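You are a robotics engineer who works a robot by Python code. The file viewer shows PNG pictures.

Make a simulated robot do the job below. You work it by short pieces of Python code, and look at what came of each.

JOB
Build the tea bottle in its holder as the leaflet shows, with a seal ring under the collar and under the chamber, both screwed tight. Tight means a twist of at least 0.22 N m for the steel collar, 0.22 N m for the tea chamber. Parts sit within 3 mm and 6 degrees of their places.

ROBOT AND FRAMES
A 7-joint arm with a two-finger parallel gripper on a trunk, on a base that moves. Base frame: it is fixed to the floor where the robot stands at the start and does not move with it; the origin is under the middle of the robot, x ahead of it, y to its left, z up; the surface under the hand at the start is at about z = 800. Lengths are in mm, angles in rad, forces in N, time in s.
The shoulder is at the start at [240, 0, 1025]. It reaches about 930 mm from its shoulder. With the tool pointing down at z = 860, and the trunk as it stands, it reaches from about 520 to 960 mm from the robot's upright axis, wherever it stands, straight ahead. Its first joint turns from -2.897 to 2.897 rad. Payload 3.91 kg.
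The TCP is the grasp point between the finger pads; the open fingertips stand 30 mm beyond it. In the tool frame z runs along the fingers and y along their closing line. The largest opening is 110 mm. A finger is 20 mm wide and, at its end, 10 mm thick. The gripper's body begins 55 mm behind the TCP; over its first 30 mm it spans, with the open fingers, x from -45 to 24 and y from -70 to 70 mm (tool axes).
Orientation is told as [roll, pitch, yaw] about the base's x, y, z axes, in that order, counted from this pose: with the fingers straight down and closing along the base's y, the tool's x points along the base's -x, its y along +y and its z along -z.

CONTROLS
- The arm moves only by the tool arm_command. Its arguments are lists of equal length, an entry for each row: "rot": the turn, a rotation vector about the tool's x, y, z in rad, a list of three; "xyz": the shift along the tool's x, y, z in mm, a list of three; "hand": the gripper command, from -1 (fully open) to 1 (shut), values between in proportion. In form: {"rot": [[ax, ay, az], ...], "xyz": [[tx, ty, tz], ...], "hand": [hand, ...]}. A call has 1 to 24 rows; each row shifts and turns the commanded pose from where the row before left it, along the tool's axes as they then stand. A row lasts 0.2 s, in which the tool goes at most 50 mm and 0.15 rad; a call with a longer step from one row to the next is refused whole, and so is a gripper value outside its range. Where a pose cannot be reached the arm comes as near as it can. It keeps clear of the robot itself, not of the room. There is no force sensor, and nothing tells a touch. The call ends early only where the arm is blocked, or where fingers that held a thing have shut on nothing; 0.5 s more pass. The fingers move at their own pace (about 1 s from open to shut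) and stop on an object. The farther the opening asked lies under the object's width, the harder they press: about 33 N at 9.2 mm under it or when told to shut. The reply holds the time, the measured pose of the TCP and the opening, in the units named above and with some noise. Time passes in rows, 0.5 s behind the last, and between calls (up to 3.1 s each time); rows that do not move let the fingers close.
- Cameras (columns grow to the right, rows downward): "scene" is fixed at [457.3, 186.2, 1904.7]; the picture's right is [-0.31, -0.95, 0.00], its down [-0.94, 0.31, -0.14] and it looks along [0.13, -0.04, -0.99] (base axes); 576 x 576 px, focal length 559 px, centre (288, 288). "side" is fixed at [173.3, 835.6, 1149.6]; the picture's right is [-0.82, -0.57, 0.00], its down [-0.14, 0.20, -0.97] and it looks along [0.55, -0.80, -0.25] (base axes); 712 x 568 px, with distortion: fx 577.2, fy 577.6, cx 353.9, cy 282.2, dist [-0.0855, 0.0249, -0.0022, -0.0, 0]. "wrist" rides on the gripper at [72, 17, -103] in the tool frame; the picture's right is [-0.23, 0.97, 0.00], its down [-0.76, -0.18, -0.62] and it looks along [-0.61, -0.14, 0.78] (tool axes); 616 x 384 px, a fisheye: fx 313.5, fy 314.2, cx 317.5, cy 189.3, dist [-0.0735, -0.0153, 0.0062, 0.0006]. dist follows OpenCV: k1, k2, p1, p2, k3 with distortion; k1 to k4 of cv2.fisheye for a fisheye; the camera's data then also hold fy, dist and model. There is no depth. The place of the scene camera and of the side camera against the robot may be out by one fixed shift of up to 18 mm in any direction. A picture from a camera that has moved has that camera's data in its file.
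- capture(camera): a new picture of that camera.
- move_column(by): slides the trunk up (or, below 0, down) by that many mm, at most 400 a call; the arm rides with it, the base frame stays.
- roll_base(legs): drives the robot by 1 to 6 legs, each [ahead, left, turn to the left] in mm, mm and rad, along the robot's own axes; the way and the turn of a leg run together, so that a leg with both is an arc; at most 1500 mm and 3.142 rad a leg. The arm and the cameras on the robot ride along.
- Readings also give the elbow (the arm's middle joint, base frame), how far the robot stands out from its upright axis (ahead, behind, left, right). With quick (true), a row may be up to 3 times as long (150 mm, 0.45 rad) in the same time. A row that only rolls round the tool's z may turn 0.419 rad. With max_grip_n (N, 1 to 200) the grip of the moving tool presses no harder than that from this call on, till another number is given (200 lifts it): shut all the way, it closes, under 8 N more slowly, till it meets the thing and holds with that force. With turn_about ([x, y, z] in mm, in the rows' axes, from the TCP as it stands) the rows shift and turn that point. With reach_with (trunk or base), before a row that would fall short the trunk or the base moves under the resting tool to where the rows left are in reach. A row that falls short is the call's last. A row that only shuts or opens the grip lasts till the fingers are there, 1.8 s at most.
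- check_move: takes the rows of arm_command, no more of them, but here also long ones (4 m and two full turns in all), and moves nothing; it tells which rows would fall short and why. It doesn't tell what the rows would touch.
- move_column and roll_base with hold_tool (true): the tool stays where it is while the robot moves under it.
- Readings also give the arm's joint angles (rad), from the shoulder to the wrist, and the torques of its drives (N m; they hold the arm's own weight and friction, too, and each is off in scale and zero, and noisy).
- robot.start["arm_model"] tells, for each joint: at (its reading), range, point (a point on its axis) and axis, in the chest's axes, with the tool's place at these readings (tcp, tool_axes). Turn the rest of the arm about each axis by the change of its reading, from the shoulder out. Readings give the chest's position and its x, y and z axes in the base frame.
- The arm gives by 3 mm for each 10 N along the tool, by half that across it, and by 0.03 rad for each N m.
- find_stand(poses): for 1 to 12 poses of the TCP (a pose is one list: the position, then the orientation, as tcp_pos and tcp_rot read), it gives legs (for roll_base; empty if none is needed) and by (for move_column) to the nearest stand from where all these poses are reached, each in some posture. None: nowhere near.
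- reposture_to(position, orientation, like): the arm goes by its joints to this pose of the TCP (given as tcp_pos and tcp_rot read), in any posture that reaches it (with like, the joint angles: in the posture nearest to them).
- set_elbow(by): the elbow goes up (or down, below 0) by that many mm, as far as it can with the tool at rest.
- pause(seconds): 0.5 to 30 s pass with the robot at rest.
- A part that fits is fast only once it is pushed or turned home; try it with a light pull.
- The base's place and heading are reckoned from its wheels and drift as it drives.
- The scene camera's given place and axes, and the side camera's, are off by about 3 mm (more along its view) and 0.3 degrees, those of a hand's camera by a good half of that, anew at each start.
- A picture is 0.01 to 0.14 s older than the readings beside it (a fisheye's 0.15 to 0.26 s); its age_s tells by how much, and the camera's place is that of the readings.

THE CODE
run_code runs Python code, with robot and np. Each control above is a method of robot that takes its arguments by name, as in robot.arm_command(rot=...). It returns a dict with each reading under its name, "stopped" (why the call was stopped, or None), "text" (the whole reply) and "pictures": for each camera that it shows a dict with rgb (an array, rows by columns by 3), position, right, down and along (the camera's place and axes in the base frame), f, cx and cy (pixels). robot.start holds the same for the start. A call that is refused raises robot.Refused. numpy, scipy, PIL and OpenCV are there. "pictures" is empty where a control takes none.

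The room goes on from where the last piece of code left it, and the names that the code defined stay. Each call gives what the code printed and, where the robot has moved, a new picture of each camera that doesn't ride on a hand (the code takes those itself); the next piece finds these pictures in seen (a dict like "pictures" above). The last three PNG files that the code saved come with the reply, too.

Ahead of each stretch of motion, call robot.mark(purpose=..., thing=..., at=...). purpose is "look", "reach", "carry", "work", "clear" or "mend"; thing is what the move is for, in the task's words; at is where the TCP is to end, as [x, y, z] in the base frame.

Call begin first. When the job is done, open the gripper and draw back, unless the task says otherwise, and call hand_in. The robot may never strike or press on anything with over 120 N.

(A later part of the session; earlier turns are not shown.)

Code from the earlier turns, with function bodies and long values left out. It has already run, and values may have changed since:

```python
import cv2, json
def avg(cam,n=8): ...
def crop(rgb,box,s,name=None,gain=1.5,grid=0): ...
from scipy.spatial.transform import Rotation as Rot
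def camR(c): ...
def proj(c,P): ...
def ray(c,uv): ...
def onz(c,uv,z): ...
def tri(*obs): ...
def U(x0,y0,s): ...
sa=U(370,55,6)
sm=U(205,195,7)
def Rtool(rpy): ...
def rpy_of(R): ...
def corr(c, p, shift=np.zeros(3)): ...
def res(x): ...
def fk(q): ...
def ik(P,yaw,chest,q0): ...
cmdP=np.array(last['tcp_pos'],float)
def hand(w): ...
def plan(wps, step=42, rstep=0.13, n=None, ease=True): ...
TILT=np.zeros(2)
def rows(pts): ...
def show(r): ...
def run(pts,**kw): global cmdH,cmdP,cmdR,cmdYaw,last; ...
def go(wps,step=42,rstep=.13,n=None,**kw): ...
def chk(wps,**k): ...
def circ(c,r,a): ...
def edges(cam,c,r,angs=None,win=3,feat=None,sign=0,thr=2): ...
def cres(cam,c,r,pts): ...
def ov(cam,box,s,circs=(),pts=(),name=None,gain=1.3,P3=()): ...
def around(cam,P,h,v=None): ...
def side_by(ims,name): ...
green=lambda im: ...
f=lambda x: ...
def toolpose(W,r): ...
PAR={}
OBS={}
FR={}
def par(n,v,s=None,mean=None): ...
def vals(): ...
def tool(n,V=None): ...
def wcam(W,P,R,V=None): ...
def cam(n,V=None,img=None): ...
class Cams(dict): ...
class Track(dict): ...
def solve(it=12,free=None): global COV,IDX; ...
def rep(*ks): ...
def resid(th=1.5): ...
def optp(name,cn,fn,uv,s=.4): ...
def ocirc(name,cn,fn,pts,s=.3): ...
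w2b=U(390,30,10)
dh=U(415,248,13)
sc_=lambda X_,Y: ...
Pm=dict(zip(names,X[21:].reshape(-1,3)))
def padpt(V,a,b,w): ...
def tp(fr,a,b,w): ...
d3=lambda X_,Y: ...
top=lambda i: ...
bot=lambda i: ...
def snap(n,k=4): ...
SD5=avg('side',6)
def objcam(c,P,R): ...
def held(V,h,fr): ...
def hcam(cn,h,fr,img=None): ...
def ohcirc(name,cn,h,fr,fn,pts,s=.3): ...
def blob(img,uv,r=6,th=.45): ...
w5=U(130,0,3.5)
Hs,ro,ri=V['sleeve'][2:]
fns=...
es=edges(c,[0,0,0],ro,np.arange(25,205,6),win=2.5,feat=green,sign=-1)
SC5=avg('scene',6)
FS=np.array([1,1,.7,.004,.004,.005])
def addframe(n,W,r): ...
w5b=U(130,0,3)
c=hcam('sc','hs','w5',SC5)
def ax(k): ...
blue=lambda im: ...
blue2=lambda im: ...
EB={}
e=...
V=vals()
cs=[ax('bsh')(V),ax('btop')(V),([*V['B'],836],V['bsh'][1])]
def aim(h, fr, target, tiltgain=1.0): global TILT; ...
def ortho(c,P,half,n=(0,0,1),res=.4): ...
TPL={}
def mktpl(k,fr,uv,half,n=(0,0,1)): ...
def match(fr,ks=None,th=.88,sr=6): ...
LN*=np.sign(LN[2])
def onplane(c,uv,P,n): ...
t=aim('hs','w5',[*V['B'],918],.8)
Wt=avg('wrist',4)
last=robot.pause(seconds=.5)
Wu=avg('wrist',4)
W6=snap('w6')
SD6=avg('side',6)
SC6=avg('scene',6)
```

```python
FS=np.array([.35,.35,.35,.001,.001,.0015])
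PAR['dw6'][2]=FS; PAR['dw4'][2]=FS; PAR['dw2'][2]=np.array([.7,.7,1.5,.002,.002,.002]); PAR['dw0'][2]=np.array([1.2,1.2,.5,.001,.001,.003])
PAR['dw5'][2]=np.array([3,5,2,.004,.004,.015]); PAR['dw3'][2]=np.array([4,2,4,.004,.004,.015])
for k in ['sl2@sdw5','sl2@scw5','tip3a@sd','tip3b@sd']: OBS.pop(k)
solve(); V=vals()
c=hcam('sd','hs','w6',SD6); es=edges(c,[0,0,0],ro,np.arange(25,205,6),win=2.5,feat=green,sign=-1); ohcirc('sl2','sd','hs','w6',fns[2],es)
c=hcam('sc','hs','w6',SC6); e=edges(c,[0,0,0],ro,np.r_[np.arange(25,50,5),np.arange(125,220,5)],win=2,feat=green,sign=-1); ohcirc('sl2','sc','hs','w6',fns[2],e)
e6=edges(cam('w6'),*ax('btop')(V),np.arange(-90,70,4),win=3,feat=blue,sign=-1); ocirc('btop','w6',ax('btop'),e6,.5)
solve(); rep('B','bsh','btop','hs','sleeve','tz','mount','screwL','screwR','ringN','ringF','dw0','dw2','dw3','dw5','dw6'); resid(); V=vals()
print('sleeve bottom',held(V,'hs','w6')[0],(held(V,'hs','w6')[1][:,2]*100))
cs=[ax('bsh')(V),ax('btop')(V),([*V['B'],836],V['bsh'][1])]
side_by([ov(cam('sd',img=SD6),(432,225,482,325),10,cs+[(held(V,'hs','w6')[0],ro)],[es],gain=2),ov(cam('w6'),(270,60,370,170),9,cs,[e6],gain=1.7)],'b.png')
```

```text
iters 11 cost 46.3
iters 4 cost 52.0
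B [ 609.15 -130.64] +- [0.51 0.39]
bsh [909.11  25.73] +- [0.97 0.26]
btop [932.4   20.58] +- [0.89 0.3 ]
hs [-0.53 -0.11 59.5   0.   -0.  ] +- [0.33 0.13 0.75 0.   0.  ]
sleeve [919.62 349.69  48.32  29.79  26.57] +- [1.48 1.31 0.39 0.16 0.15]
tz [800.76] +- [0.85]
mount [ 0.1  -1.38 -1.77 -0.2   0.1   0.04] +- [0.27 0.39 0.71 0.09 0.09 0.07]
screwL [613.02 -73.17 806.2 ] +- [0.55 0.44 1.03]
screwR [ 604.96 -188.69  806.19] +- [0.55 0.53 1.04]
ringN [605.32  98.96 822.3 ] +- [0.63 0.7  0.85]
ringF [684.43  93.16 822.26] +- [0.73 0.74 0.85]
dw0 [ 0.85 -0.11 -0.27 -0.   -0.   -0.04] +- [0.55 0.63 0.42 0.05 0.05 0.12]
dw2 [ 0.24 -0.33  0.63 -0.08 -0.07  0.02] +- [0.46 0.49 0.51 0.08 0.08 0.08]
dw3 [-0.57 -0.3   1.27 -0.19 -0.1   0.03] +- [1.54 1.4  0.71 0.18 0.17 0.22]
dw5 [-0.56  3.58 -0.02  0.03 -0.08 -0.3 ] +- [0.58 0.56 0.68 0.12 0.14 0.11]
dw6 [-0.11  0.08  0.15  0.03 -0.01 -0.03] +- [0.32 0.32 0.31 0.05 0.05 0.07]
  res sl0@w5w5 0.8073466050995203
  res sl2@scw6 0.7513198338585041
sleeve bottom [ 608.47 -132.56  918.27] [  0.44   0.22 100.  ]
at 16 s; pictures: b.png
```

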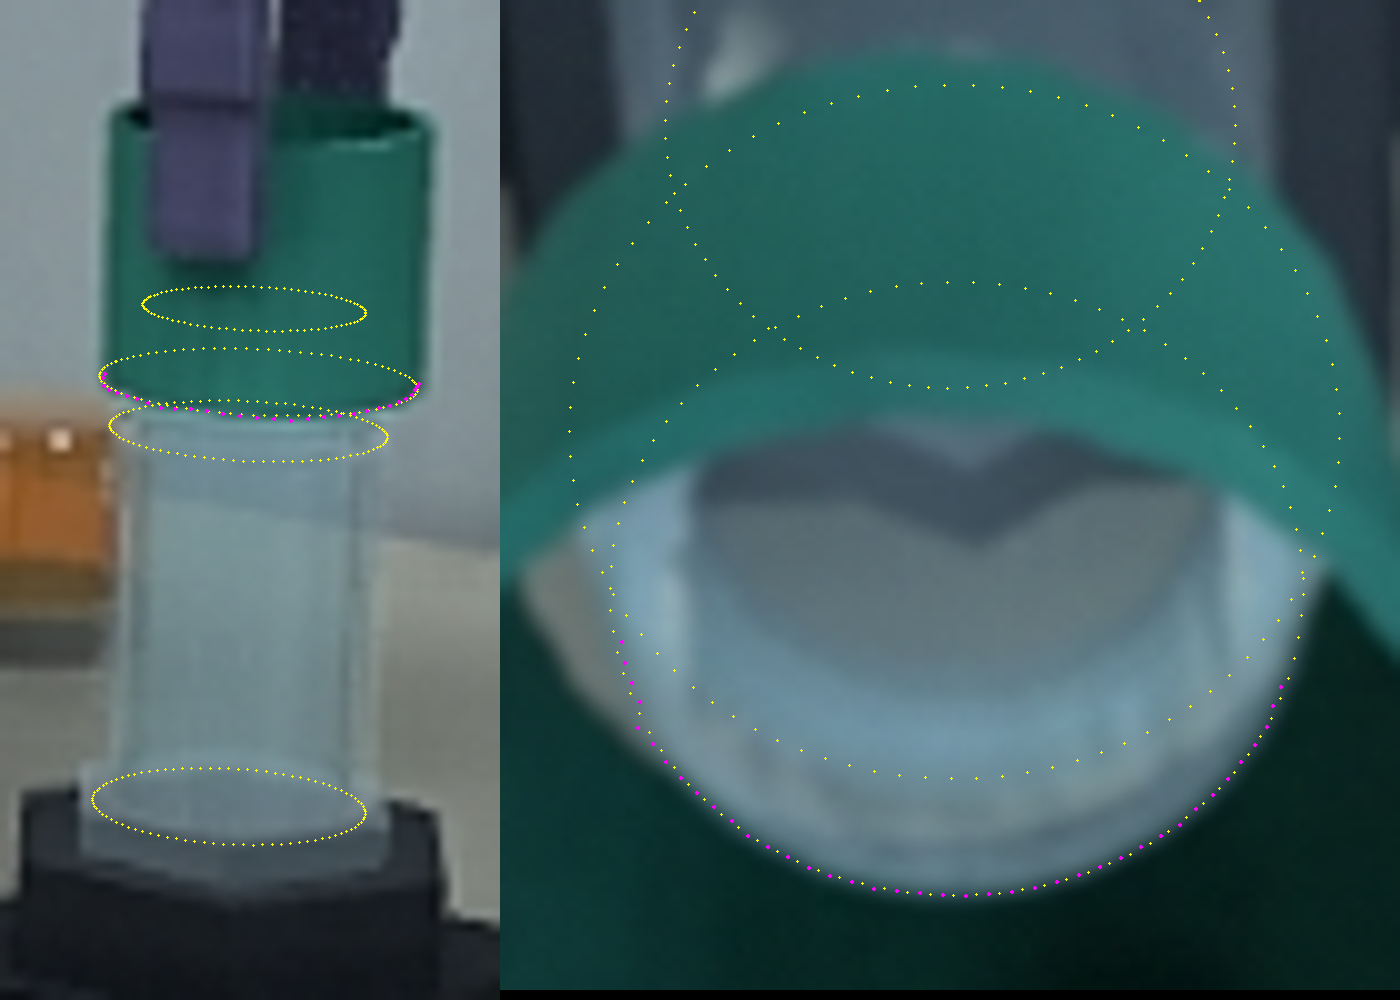

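```python
def now(h=None):
    W=robot.capture(camera='wrist')['pictures']['wrist']; addframe('now',W,last); P,R=tool('now')
    print('   now tool',P,'off',P-cmdP,'rot',rpy_of(R).round(4).tolist(),end=' ')
    if h: Q,Rh=held(vals(),h,'now'); print('part',Q,'lean%',Rh[:2,2]*100); return Q
    print(); return P
t=aim('hs','w6',[*V['B'],912],.7)
run([(t[0],t[1],t[2]+3,.1,1),(*t,.1,1)]); Q=now('hs')
err=V['B']-Q[:2]; print(err)
if np.linalg.norm(err)<1.5:
    t=cmdP+[*err,0]
    run([(t[0],t[1],t[2]-1,.1,1),(t[0],t[1],t[2]-4,.1,1),(t[0],t[1],t[2]-9,.1,1)]); Q=now('hs')
```

```text
t 16.5 tcp [610.3, -130.1, 972.3] rot [-0.002, 0.009, 0.096] cmd [ 610.09 -129.78  971.  ] 0.1 w 58.4 stopped None 
   q [1.625, 1.607, -1.417, 2.361, -1.433, 1.662, -2.492] tau [0.65, 12.78, 10.08, -1.95, -0.04, 0.09, 0.09] elbow [323.8, -349.7, 1144.2] chest [209.4, 14.5, 1124.8]
   now tool [ 610.09 -129.61  972.87] off [0.   0.17 1.87] rot [-0.0021, 0.0095, 0.0972] part [ 610.08 -129.85  913.37] lean% [0.43 0.26]
[-0.93 -0.79]
t 17.5 tcp [609.4, -130.7, 963.7] rot [-0.002, 0.009, 0.096] cmd [ 609.16 -130.57  962.  ] 0.1 w 58.4 stopped None 
   q [1.632, 1.597, -1.44, 2.368, -1.456, 1.653, -2.494] tau [0.63, 12.56, 9.57, -1.29, -0.04, 0.14, 0.14] elbow [322.8, -343.4, 1139.5] chest [209.4, 14.5, 1124.8]
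   now tool [ 608.43 -130.88  963.17] off [-0.73 -0.31  1.18] rot [-0.0018, 0.011, 0.0959] part [ 608.32 -131.11  903.67] lean% [0.59 0.24]
at 18 s; pictures: scene, side
```

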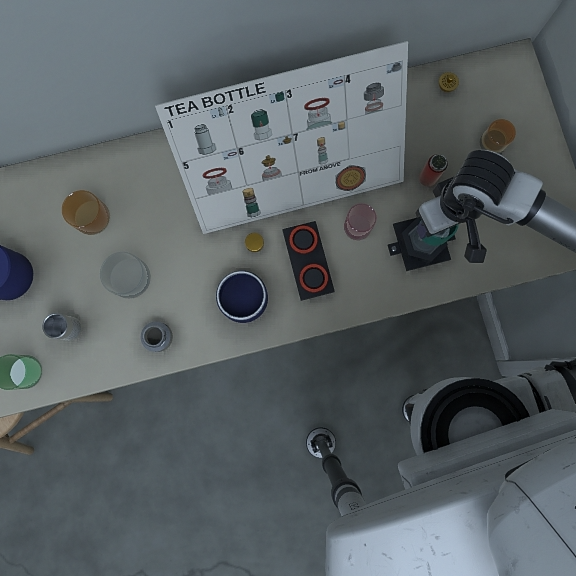

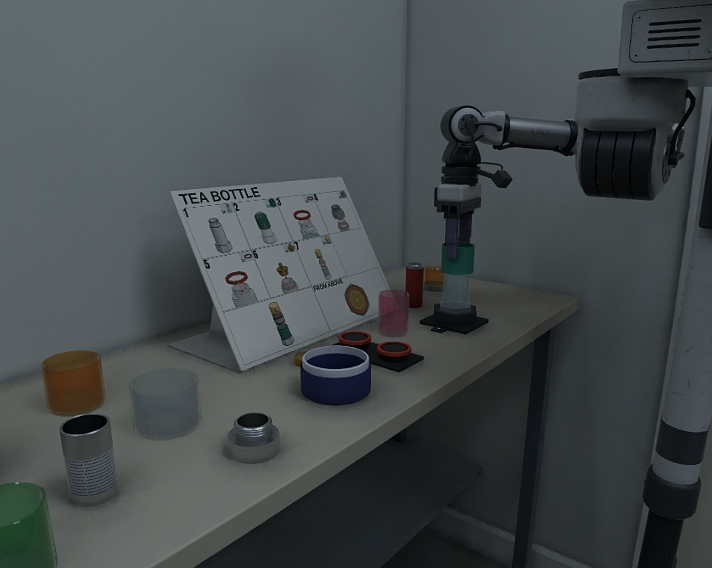

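```python
def jac(q):
    p,R,_=fk(q); J=np.zeros((6,7))
    for i in range(7):
        d=np.zeros(7); d[i]=1e-5; p2,R2,_=fk(q+d); J[:3,i]=(p2-p)/1e-5/1000; J[3:,i]=Rot.from_matrix(R2@R.T).as_rotvec()/1e-5
    return J
def force(r,ref):
    J=jac(np.array(r['joint angles']))[:3]; dt=np.array(r['joint torques'])-ref['joint torques']; w=1/np.array([.3,.4,.3,.3,.1,.1,.1])
    return np.linalg.lstsq(J.T*w[:,None],dt*w,rcond=None)[0]
x_,y_=cmdP[0]+.3,cmdP[1]+.2
go([(x_,y_,899,.1,1)],step=14); Q=now('hs'); ref=last
SD7=avg('side',4); W7=avg('wrist',2)
side_by([ov(cam('sd',img=SD7),(425,235,490,335),9,[(Q,ro)],gain=2),crop(W7['rgb'],(200,30,440,270),3.75)],'a.png')
```

```text
t 19.2 tcp [607.7, -132.1, 900.1] rot [-0.002, 0.009, 0.096] cmd [ 609.46 -130.37  899.  ] 0.1 w 58.4 stopped None 
   q [1.639, 1.531, -1.616, 2.375, -1.627, 1.578, -2.499] tau [0.51, 13.38, 10.23, -0.55, 0.12, 0.23, 0.07] elbow [320.1, -346.4, 1108.7] chest [209.5, 14.5, 1124.7]
   now tool [ 608.41 -132.11  900.98] off [-1.04 -1.75  1.98] rot [-0.0023, 0.009, 0.0964] part [ 608.43 -132.36  841.48] lean% [0.38 0.27]
at 19 s; pictures: scene, side, a.png
```

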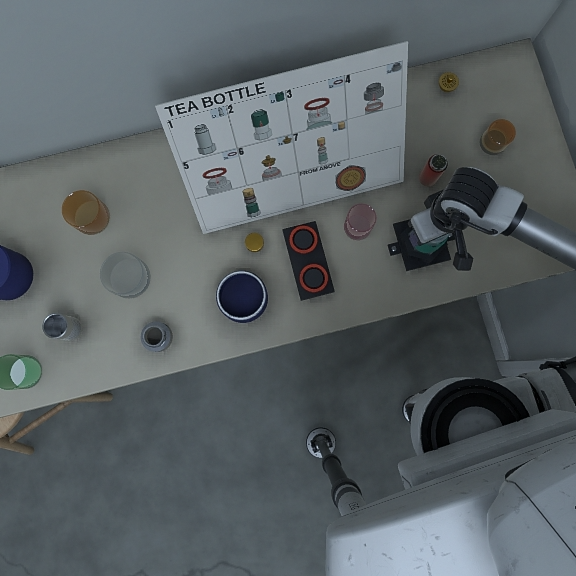

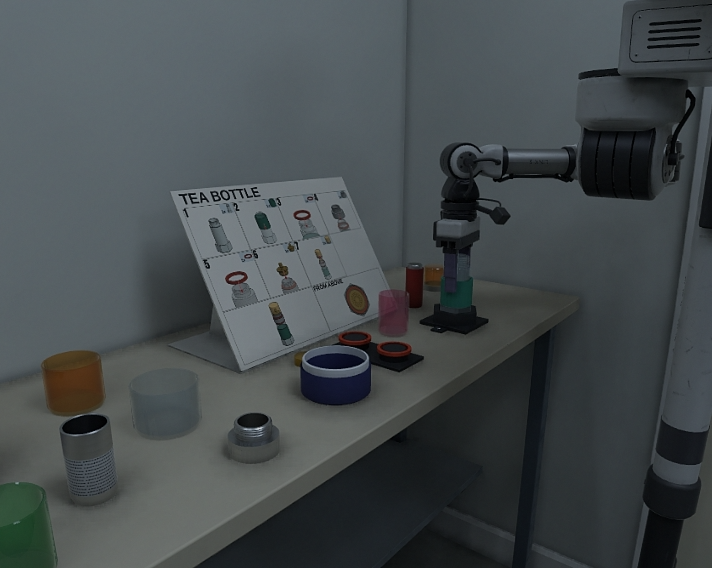

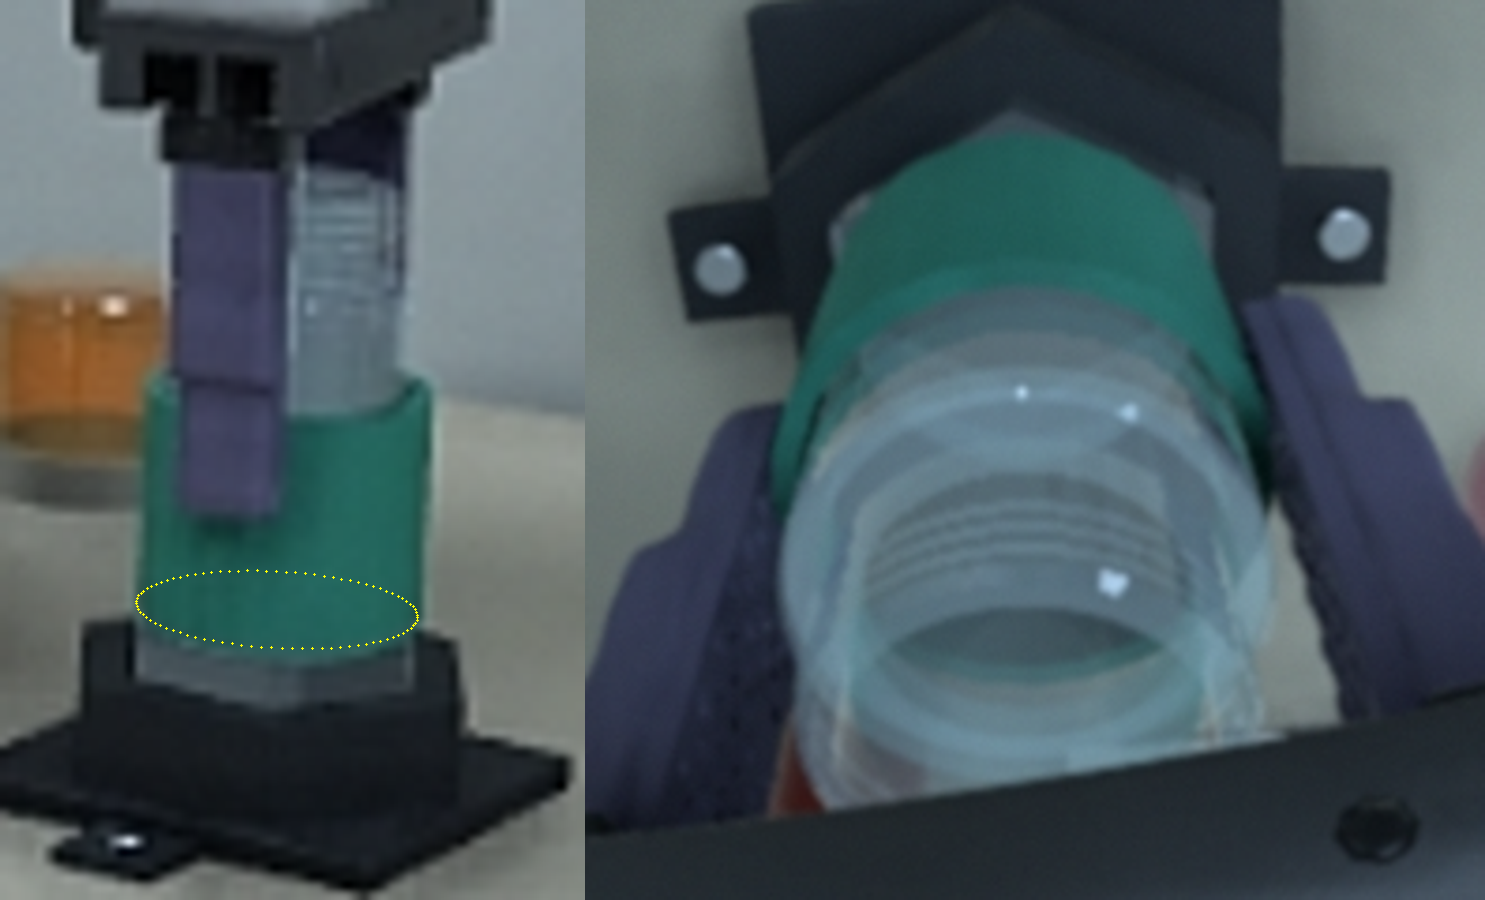

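```python
robot.mark(purpose='work',thing='green sleeve',at=[609,-131,896])
x_,y_=cmdP[0]+.3,cmdP[1]+.8
run([(x_,y_,895,.1,1),(x_,y_,892,.1,1),(x_,y_,892,.1,1)]); Q=now('hs'); print(force(last,ref))
W7=snap('w7'); SD7=avg('side',4); match('w7',['screwL','screwR'])
side_by([ov(cam('sd',img=SD7),(425,235,490,335),9,[(Q,ro)],gain=2),ov(cam('w7'),(200,30,440,270),3.75,cs)],'a.png')
```

```text
t 19.8 tcp [609.1, -130.7, 898.3] rot [0.001, 0.003, 0.096] cmd [ 609.76 -129.57  892.  ] 0.1 w 58.4 stopped None 
   q [1.639, 1.527, -1.623, 2.374, -1.634, 1.571, -2.501] tau [0.46, 11.07, 5.96, -0.48, 0.03, -0.16, 0.06] elbow [319.7, -344.7, 1109.4] chest [208.6, 15.1, 1125.2]
   now tool [ 608.41 -130.63  899.  ] off [-1.34 -1.06  7.  ] rot [0.0026, 0.0042, 0.0971] part [ 608.68 -130.56  839.5 ] lean% [-0.04 -0.26]
[  1.25   1.   -14.72]
w7 tool [ 608.41 -130.63  899.  ] [0.0026, 0.0042, 0.0971] off [-1.34 -1.06  7.  ]
   screwL 0.97 [0.15 0.7  0.  ]
   screwR 0.98 [-0.05  0.33  0.  ]
at 20 s; pictures: scene, side, a.png
```

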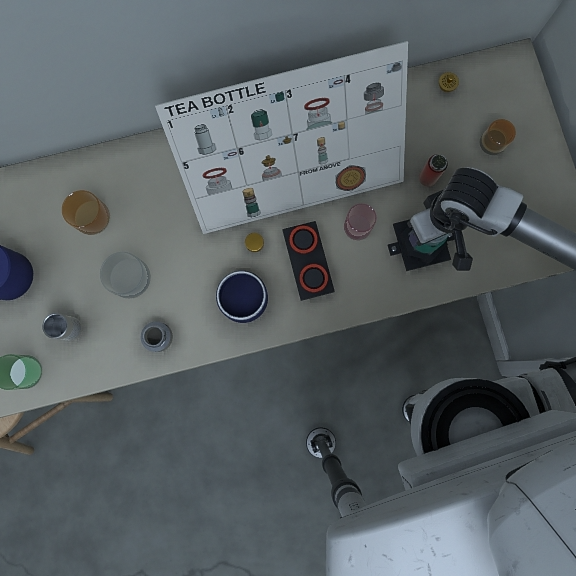

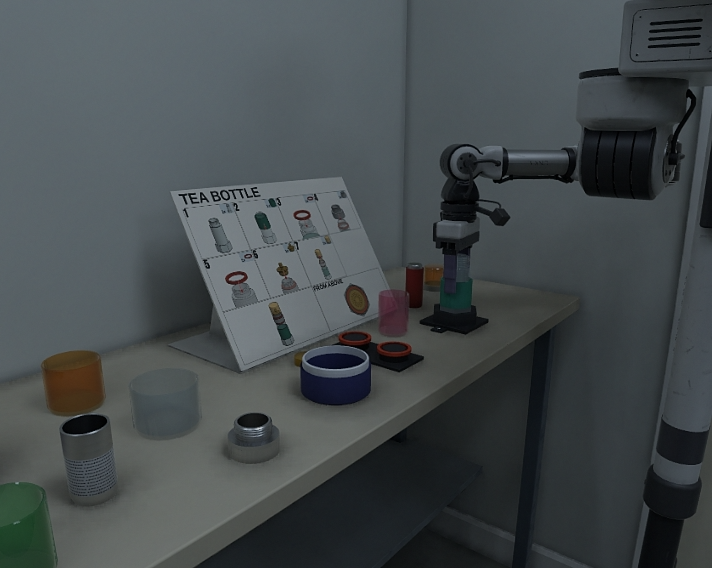

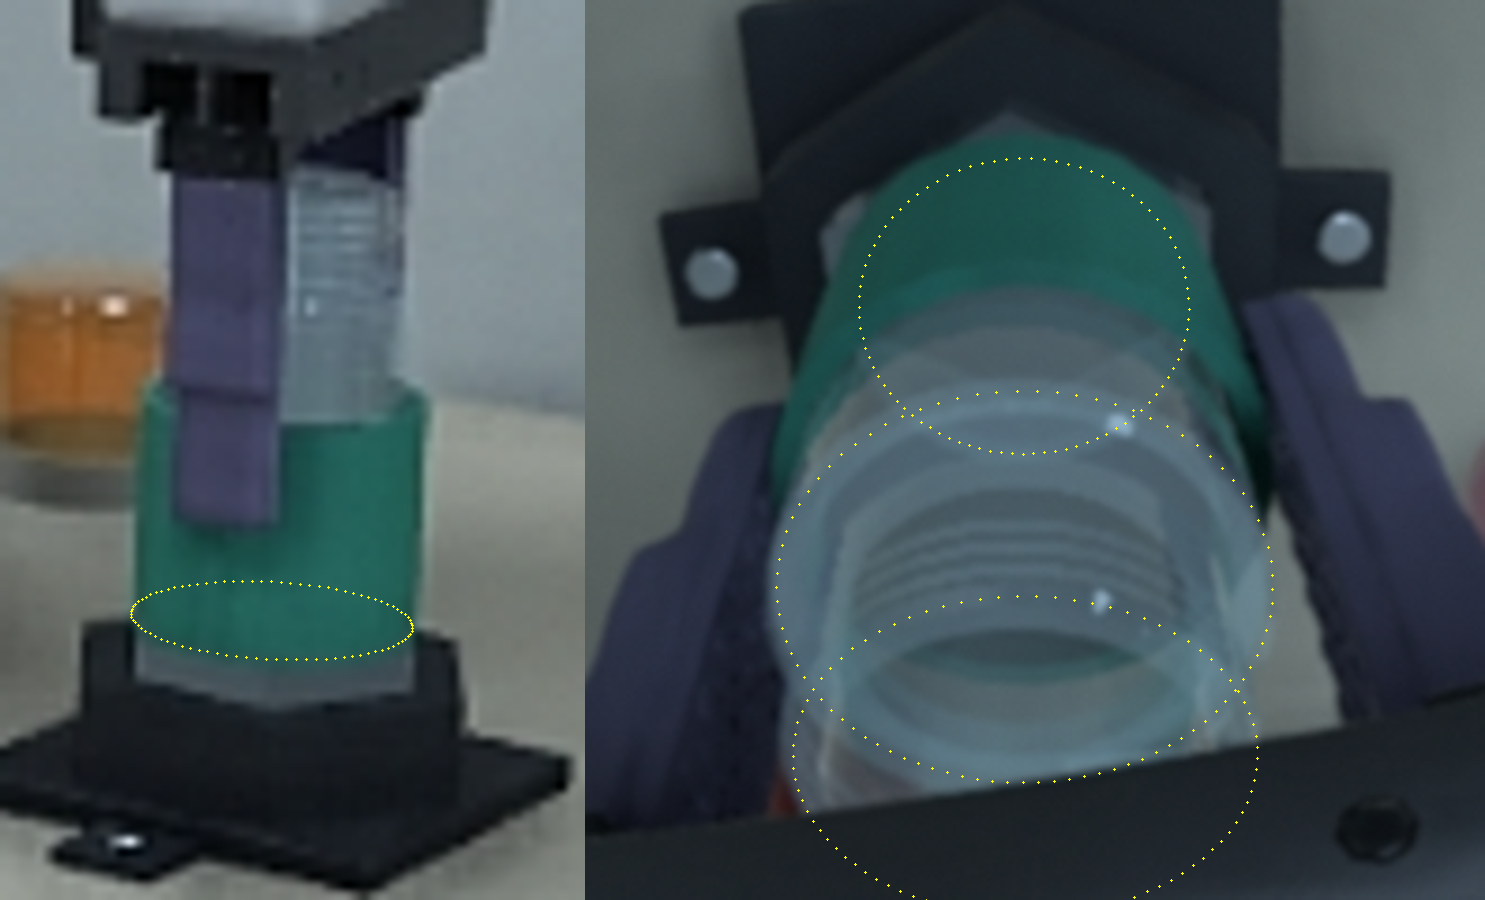

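```python
e7=edges(cam('w7'),*ax('bsh')(V),np.r_[np.arange(95,265,4)],win=4,feat=blue,sign=-1); ocirc('bsh','w7',ax('bsh'),e7,.5)
OBS['sl_conc']=lambda V,C:(held(V,'hs','w7')[0][:2]-V['B'])/.6
robot.mark(purpose='clear',thing='green sleeve',at=[609,-131,985])
run([(609.4,-130.2,897,.1,1),(609.4,-130.2,897,.1,hand(80))])
robot.mark(purpose='reach',thing='first seal ring',at=[605,99,846])
TILT=np.zeros(2); h=hand(80)
def settle(p,k=2): return np.r_[p,np.repeat(p[-1:],k,0)]
run(settle(plan([(609.2,-130.2,965,.1,h),(608,-85,992,.08,h),(606,50,950,.02,h),(605.3,99,880,0,h)])))
W8=snap('w8'); SD8=avg('side',6); SC8=avg('scene',6); match('w8',['ringN','ringF','screwL','gold'])
crop(W8['rgb'],(0,0,616,300),2.4,'a.png')
crop(SD8['rgb'],(330,290,440,375),12,'b.png',gain=2)
```

```text
t 20.7 tcp [609.2, -131.0, 898.4] rot [-0.007, 0.008, 0.097] cmd [ 609.4 -130.2  897. ] 0.1 w 79.6 stopped None 
   q [1.635, 1.532, -1.623, 2.375, -1.635, 1.574, -2.496] tau [0.29, 13.61, 9.79, -0.33, -0.01, 0.19, 0.1] elbow [319.6, -349.9, 1108.8] chest [210.5, 13.9, 1125.1]
t 23.2 tcp [605.1, 98.8, 877.0] rot [-0.006, 0.0, 0.003] cmd [605.3  99.  880. ] 0.0 w 79.6 stopped None 
   q [0.937, 1.592, -1.73, 2.45, -1.682, 1.457, -1.625] tau [1.08, 12.98, 9.64, 0.12, 0.12, 0.05, 0.03] elbow [553.8, -253.1, 1129.3] chest [208.3, 14.7, 1126.6]
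w8 tool [604.78  98.93 877.84] [-0.0056, -0.0003, 0.0036] off [-0.52 -0.07 -2.16]
   ringN 0.92 [-0.95  1.    0.  ]
   ringF no 0.82
   screwL no 0.82
   gold no 0.35
at 23 s; pictures: scene, side, a.png, b.png
```

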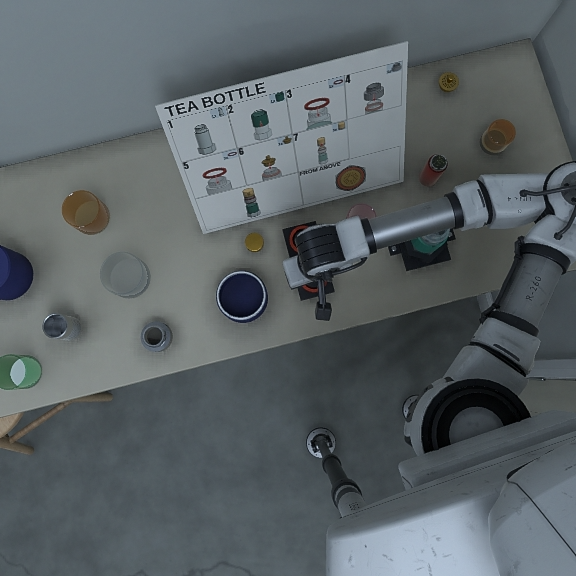

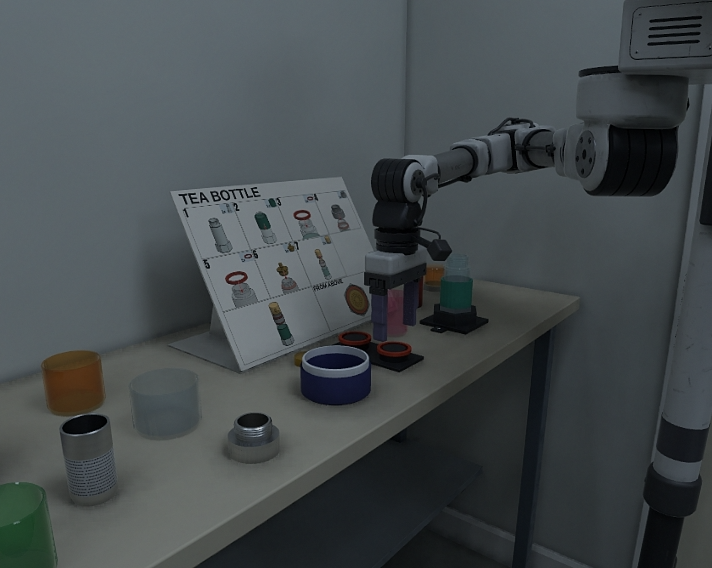

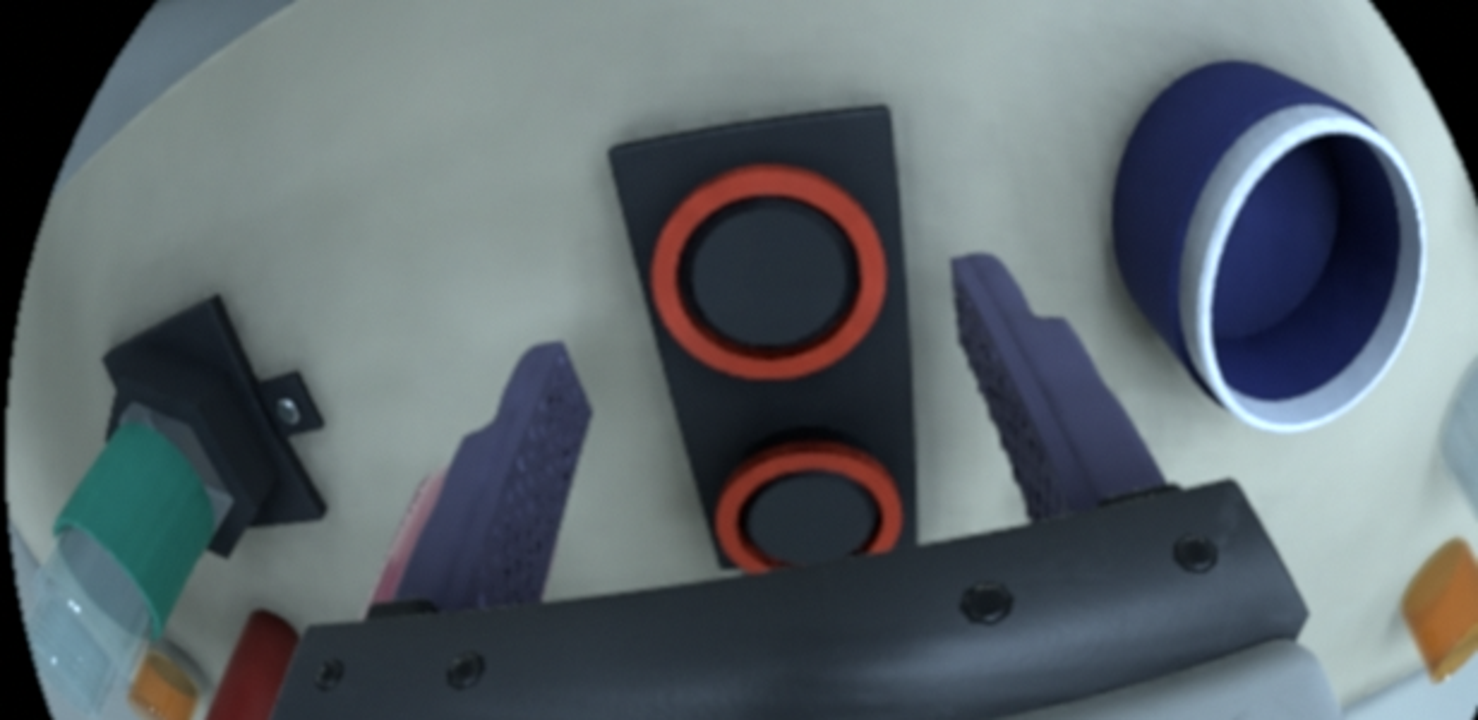

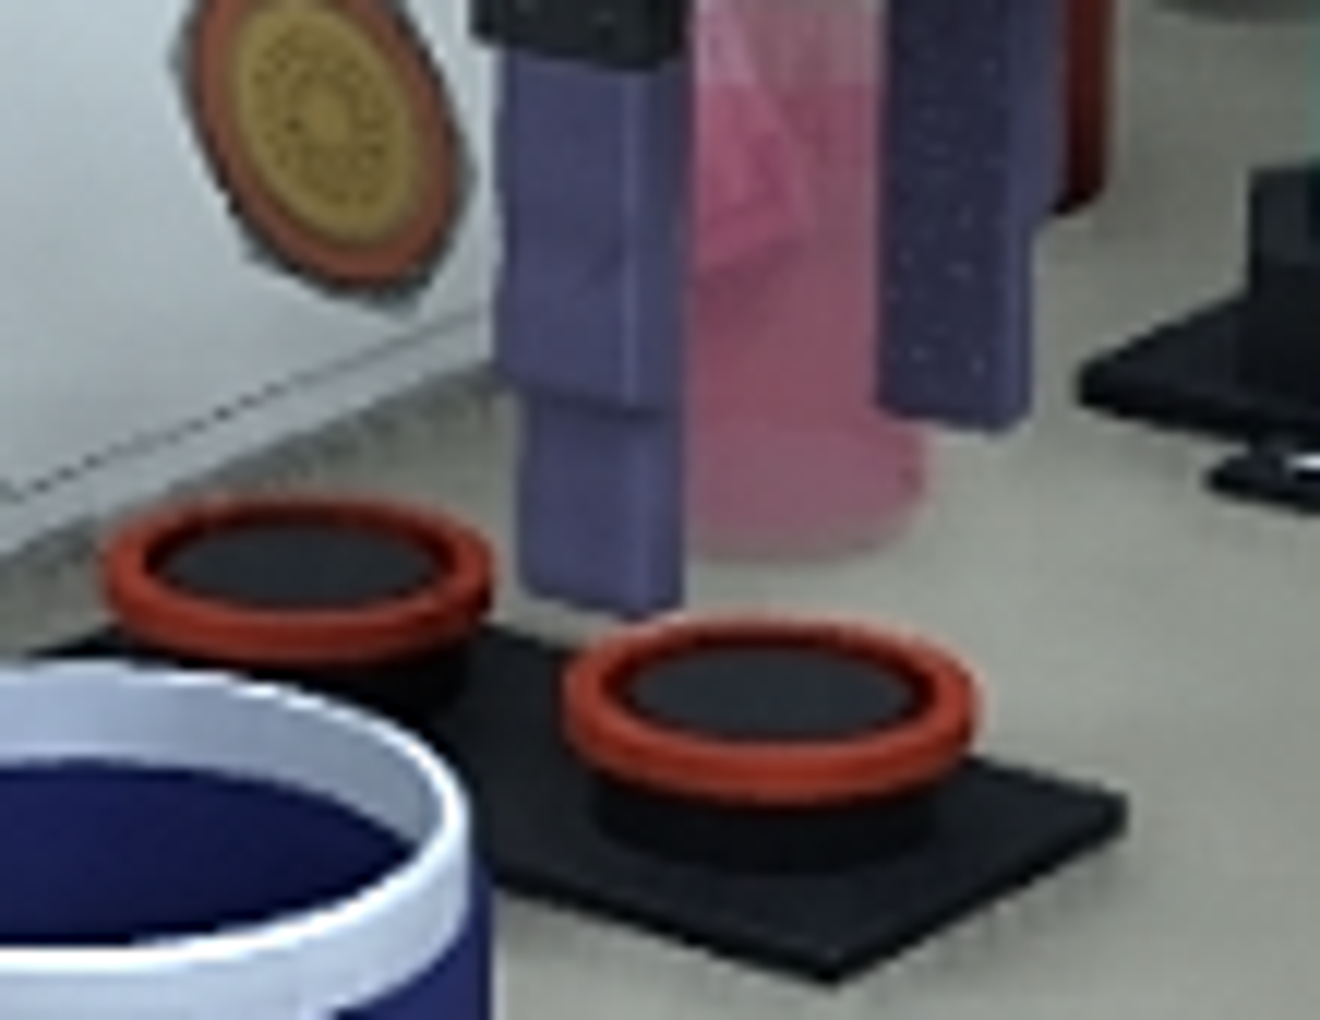

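```python
red=lambda im: im[...,0]-.6*im[...,2]-.2*im[...,1]
def azim(c,P): d=c['position'][:2]-np.array(P)[:2]; return np.degrees(np.arctan2(d[1],d[0]))
par('ring',[6,27.5,21.5]); par('r1',[605,99,817.5]); par('r2',[684.4,93.2,817.5]); OBS['r12']=lambda V,C:(V['r1'][2]-V['r2'][2])/.1
def rc(k,topf,i): return lambda V:(V[k]+[0,0,topf*V['ring'][0]],V['ring'][i])
def ringobs(k,cn,img=None,win=3):
    V=vals(); c=cam(cn,img=img); a=azim(c,V[k]); out=[]
    for nm,f,an,sg in (('n',rc(k,0,1),a+np.arange(-60,61,6),-1),('f',rc(k,1,1),a+np.arange(96,265,6),-1),('i',rc(k,1,2),a+np.arange(0,360,8),1)):
        e=edges(c,*f(V),an,win=win,feat=red,sign=sg); ocirc(k+nm,cn,f,e,.35); out.append(e)
    return out
d8=U(330,290,12); optp('tip8a','sd',tp('w8',-1,-1,79.6),d8(876,415)); optp('tip8b','sd',tp('w8',1,1,79.6),d8(684,606))
OBS.pop('ringN@w8'); optp('ringN','w8',lambda V:V['ringN'],proj(cam('w8'),np.mean(onz(cam('w8'),edges(cam('w8'),V['ringN'],18.5,np.arange(-100,90,5),win=3,sign=-1),V['ringN'][2]),0))[0],50); OBS.pop('ringN@w8')
optp('screwL','w8',lambda V:V['screwL'],U(0,0,2.4)(287,410),.6)
for it in range(2):
    E8=ringobs('r1','w8'); Es=ringobs('r1','sd',win=1.5); ringobs('r1','sc',win=1.5); ringobs('r2','sd',win=1.5); ringobs('r2','sc',win=1.5); ringobs('r1','w6',win=2); ringobs('r2','w6',win=2)
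    solve()
rep('ring','r1','r2','B','bsh','btop','tz','mount','pad','dw8'); resid(); V=vals()
cr=[rc('r1',0,1)(V),rc('r1',1,1)(V),rc('r1',1,2)(V)]
side_by([ov(cam('w8'),(260,55,380,170),7,cr,E8),ov(cam('sd'),(372,330,417,372),14,cr,Es,gain=2)],'a.png')
```

```text
iters 9 cost 116.0
iters 3 cost 122.0
ring [ 4.87 27.39 21.39] +- [0.28 0.1  0.1 ]
r1 [604.99 100.24 817.9 ] +- [0.38 0.33 0.65]
r2 [684.78  94.77 817.88] +- [0.45 0.39 0.66]
B [ 609.11 -130.68] +- [0.38 0.28]
bsh [908.26  26.15] +- [0.78 0.19]
btop [932.    20.58] +- [0.81 0.28]
tz [800.41] +- [0.75]
mount [ 0.03 -1.19 -2.1  -0.15  0.14  0.01] +- [0.24 0.37 0.6  0.08 0.07 0.07]
pad [ 9.8  29.93  0.6 ] +- [0.12 0.47 0.17]
dw8 [ 0.16 -0.3   0.07 -0.01 -0.    0.  ] +- [0.28 0.3  0.29 0.06 0.06 0.08]
  res sl0@w5w5 0.8159354281858617
  res sl2@scw6 0.7362303722285632
  res bsh@w7 1.0137023952459467
  res r1f@sd 0.6764887826301416
  res r1i@sd 0.5092195748281041
  res r2i@sd 0.6960034453969468
  res r1n@w6 1.0301030928126544
  res r2n@w6 2.0754415730261098
at 23 s; pictures: a.png
```

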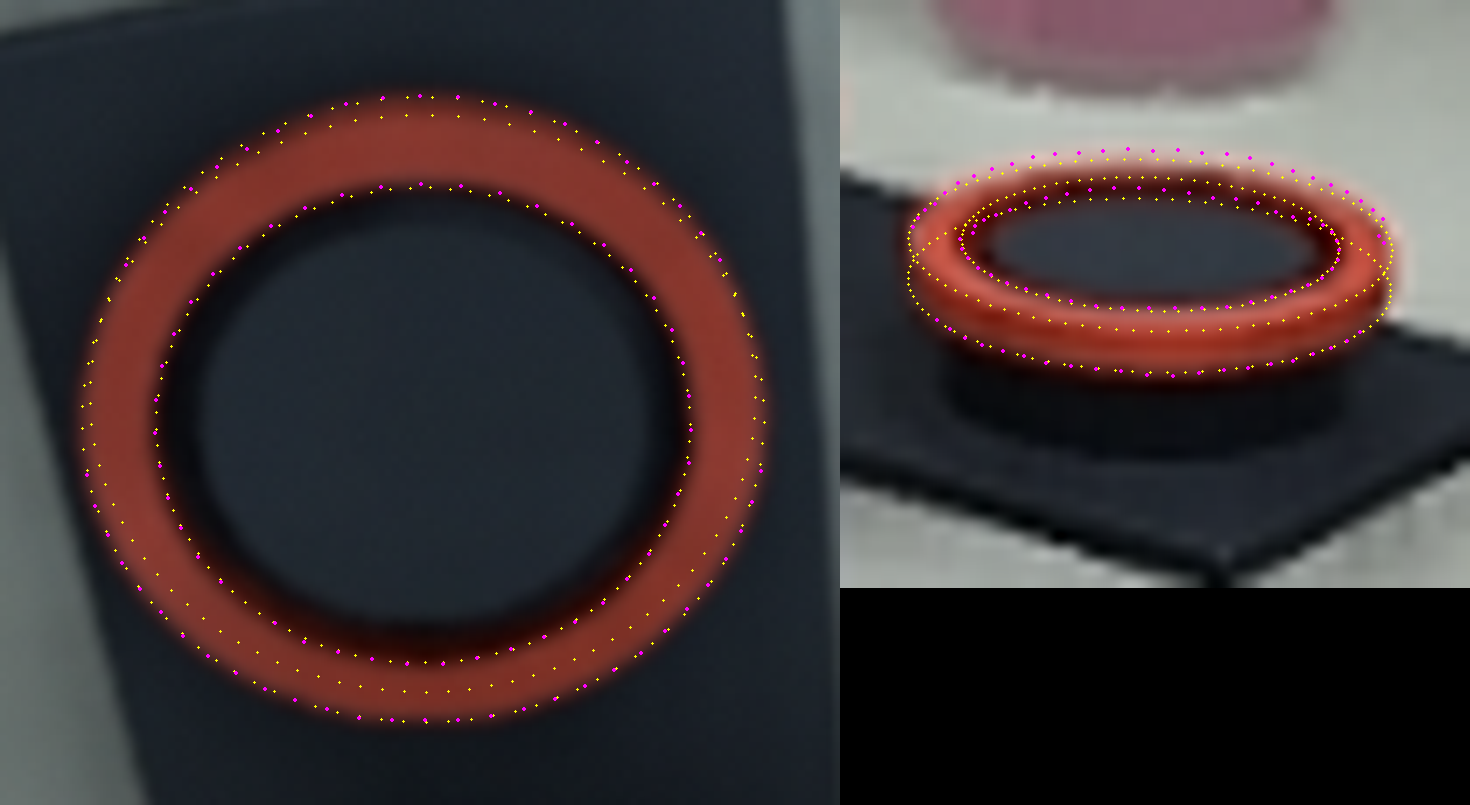

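```python
robot.mark(purpose='reach',thing='first seal ring',at=[605,100,847])
t=np.array([605.3,100.2,847.5])
run([(t[0],t[1],864,0,hand(72)),(t[0],t[1],851,0,hand(68)),(*t,0,hand(68)),(*t,0,1)],max_grip_n=14)
W9=snap('w9'); P9,R9=tool('w9')
assert 50<last['grip_width']<57
robot.mark(purpose='carry',thing='first seal ring',at=[609,-131,938])
run(settle(plan([(605.3,100.2,885,0,1),(606,45,965,.02,1),(608,-75,995,.08,1),(609.1,-130,974,.1,1)])))
W10=snap('w10'); SD10=avg('side',6); match('w10',['screwL','screwR','ringF','gold'])
side_by([crop(W9['rgb'],(220,50,420,220),3.7),crop(W10['rgb'],(220,50,420,220),3.7)],'a.png')
crop(SD10['rgb'],(415,210,505,330),9,'b.png',gain=2)
```

```text
t 25.4 tcp [602.8, 100.3, 848.0] rot [-0.006, 0.0, -0.005] cmd [605.3 100.2 847.5] 0.0 w 54.1 stopped None 
   q [0.927, 1.56, -1.82, 2.435, -1.77, 1.422, -1.611] tau [0.83, 12.59, 9.31, 0.63, 0.03, 0.07, 0.06] elbow [552.9, -253.6, 1112.1] chest [208.3, 14.7, 1126.6]
w9 tool [602.87 100.42 848.08] [-0.0042, 0.0001, -0.0043] off [-2.43  0.22  0.58]
t 27.7 tcp [609.8, -130.5, 974.4] rot [-0.003, 0.003, 0.097] cmd [ 609.1 -130.   974. ] 0.1 w 53.7 stopped None 
   q [1.628, 1.602, -1.403, 2.361, -1.429, 1.669, -2.496] tau [0.72, 12.91, 10.14, -1.94, -0.05, 0.04, 0.1] elbow [324.0, -348.9, 1140.7] chest [209.7, 15.4, 1123.8]
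w10 tool [ 609.94 -129.64  975.43] [-0.002, 0.0041, 0.0988] off [0.84 0.36 1.43]
   screwL 0.98 [-1.17 -1.38 -0.  ]
   screwR 0.99 [-1.06 -1.01 -0.  ]
   ringF 0.98 [-2.41 -2.77 -0.  ]
   gold 0.98 [-2.69 -3.71 -0.  ]
at 28 s; pictures: scene, side, a.png, b.png
```

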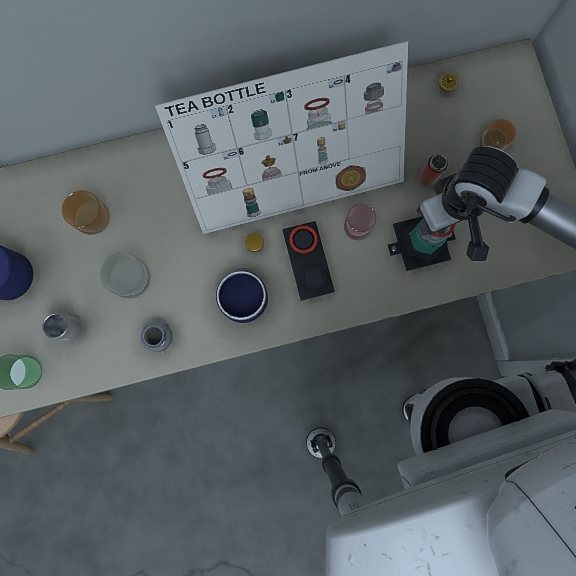

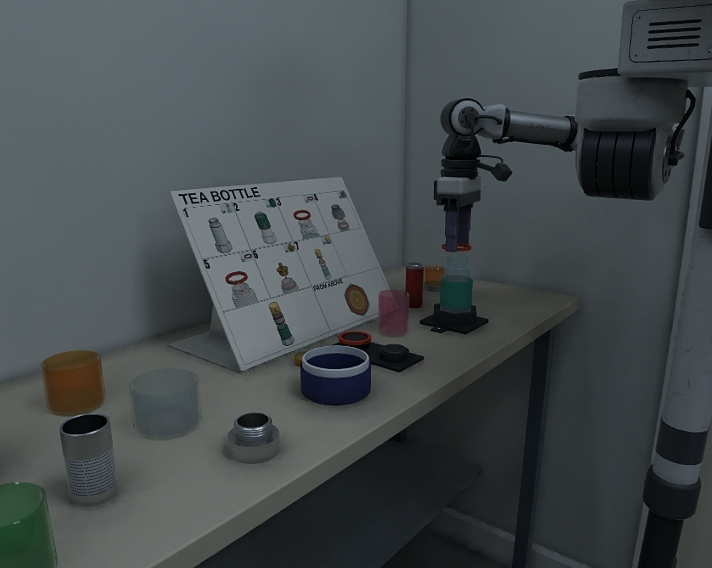

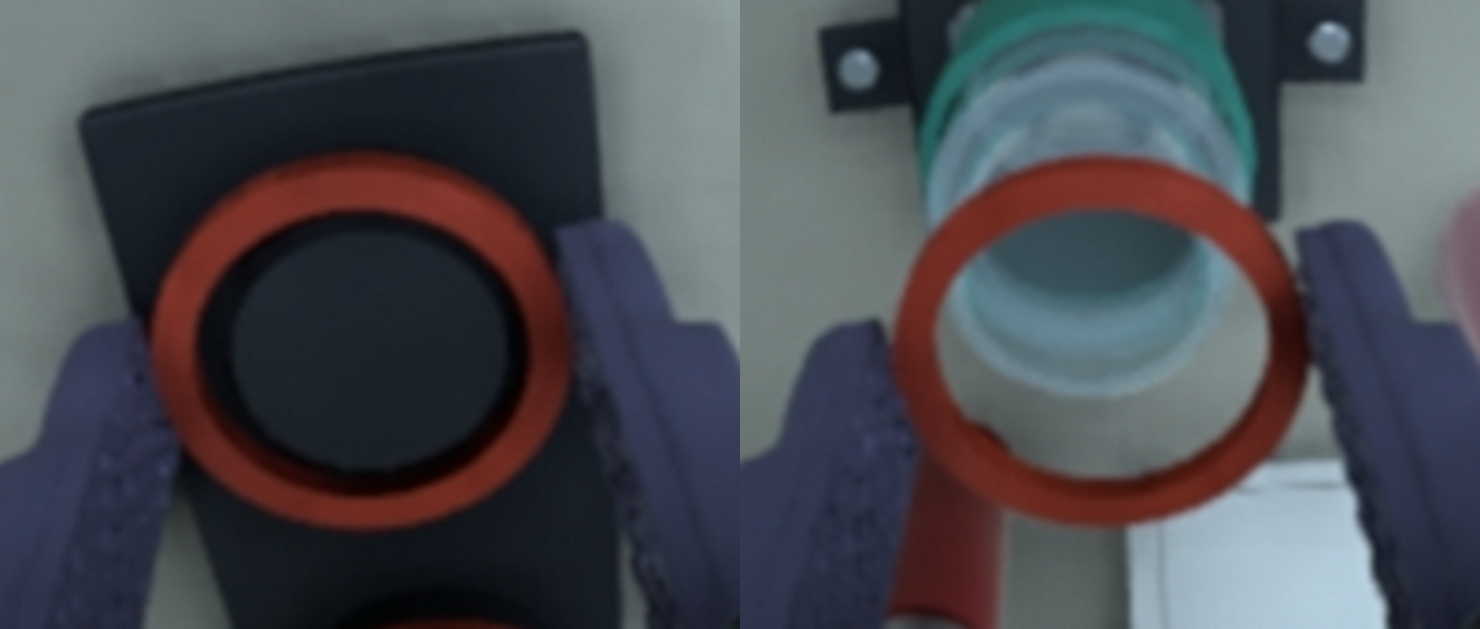

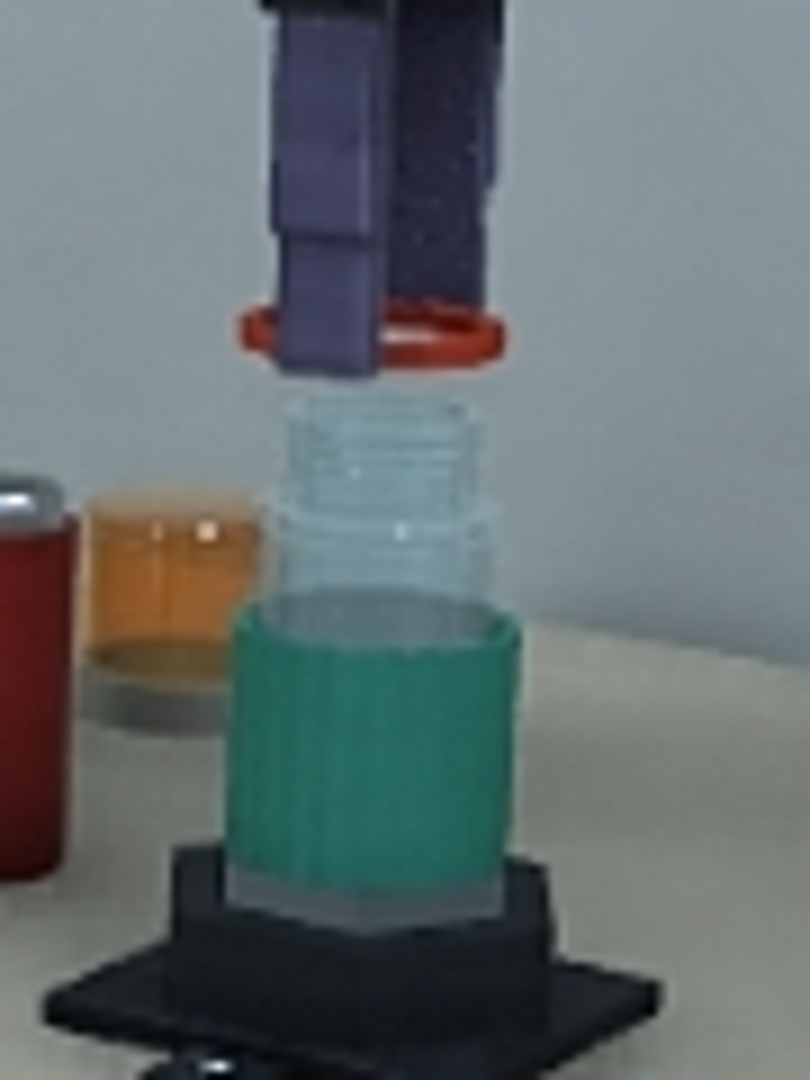

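```python
FS=np.array([.55,.55,.55,.0013,.0013,.002])
for n in ('w4','w6','w7','w8','w9','w10'): PAR['d'+n][2]=FS
OBS.pop('r2n@w6'); OBS.pop('r1n@w6')
def axb(b,k): return lambda V:([V[b][0],V[b][1],V[k][0]],V[k][1])
def newB(b,prev,s=.4):
    par(b,vals()[prev]); OBS[b+'link']=lambda V,C:(V[b]-V[prev])/s
newB('B2','B')
hr=[lambda V:(0,V['ring'][1]),lambda V:(V['ring'][0],V['ring'][1]),lambda V:(V['ring'][0],V['ring'][2]),lambda V:(0,V['ring'][2])]
redn=lambda im: im[...,0]-.5*im[...,2]-.5*im[...,1]
def heldring(h,fr):
    V=vals(); c=hcam(fr,h,fr); a=azim(c,[0,0]); E=[]
    for i,(an,sg) in enumerate(((np.arange(-60,61,4),-1),(np.arange(125,240,4),-1),(np.arange(-70,71,4),1),(np.arange(115,246,4),1))):
        z,r=hr[i](V); e=edges(c,[0,0,z],r,a+an,win=4,feat=redn,sign=sg); ohcirc(h+str(i),fr,h,fr,hr[i],e,.35); E.append(e)
    return E
def bottleobs(b,fr):
    V=vals(); c=cam(fr); a=azim(c,V[b])
    e1=edges(c,*axb(b,'bsh')(V),a+np.arange(-85,86,4),win=4,feat=lambda im:im[...,0]+im[...,2]-im[...,1],sign=-1); ocirc('bsh',fr,axb(b,'bsh'),e1,.5)
    e2=edges(c,*axb(b,'btop')(V),a+np.arange(120,241,4),win=3,feat=blue,sign=-1); ocirc('btop',fr,axb(b,'btop'),e2,.5); return [e1,e2]
par('h1',[-2,0,30,0,0],[5,.2,3,.006,.03])
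OBS['h1z']=lambda V,C:(held(V,'h1','w9')[0][[0,2]]-V['r1'][[0,2]])/.5
loc=['h1','B2','dw9','dw10']
solve(free=loc)
for it in range(2):
    E=heldring('h1','w10'); Eb=bottleobs('B2','w10'); solve(free=loc)
V=vals(); c=hcam('sd','h1','w10',SD10); a=azim(c,[0,0]); es=edges(c,[0,0,2.5],27.4,a+np.r_[-100:-79:5,80:101:5],win=2,feat=redn,sign=-1); ohcirc('h1m','sd','h1','w10',lambda V:(V['ring'][0]/2,V['ring'][1]),es,.5)
solve(); rep('h1','B','B2','bsh','btop','ring','dw10','mount'); resid(); V=vals()
Q,Rh=held(V,'h1','w10'); print('ring',Q,Rh[:2,2]*100,'err',V['B2']-Q[:2])
cs=[axb('B2','bsh')(V),axb('B2','btop')(V)]
side_by([ov(cam('w10'),(250,50,385,200),6,cs+[(Q+[0,0,f(V)[0]],f(V)[1]) for f in hr],E+Eb),ov(cam('sd',img=SD10),(435,235,480,295),15,cs+[(Q,27.4),(Q+[0,0,5],27.4)],[es],gain=2)],'a.png')
```

```text
iters 3 cost 2.0
iters 4 cost 30.5
iters 0 cost 30.4
iters 10 cost 142.7
h1 [-1.99 -0.04 29.71 -0.   -0.01] +- [0.31 0.13 0.68 0.01 0.01]
B [ 608.95 -130.85] +- [0.41 0.33]
B2 [ 608.97 -130.75] +- [0.45 0.36]
bsh [908.09  26.18] +- [0.77 0.17]
btop [931.78  20.57] +- [0.79 0.27]
ring [ 4.15 27.42 21.63] +- [0.24 0.1  0.09]
dw10 [ 0.39  0.57  0.87  0.11 -0.06 -0.06] +- [0.33 0.34 0.37 0.06 0.07 0.08]
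mount [ 0.08 -1.23 -2.13 -0.17  0.12  0.04] +- [0.24 0.37 0.6  0.08 0.08 0.07]
  res sl0@w5w5 0.8131098103823228
  res chambertop@sd [1.99 0.8 ]
  res bsh@w7 0.9631367918007495
  res r1f@sd 0.8581443349548292
  res r2f@sd 0.7072373578917824
  res r2i@sd 0.6654290950565709
  res r2i@w6 0.5146799638489158
  res h12@w10w10 0.8312197090323584
  res h13@w10w10 0.7307032866443314
ring [ 612.23 -128.93  946.59] [-1.2  -0.15] err [-3.26 -1.82]
at 28 s; pictures: a.png
```

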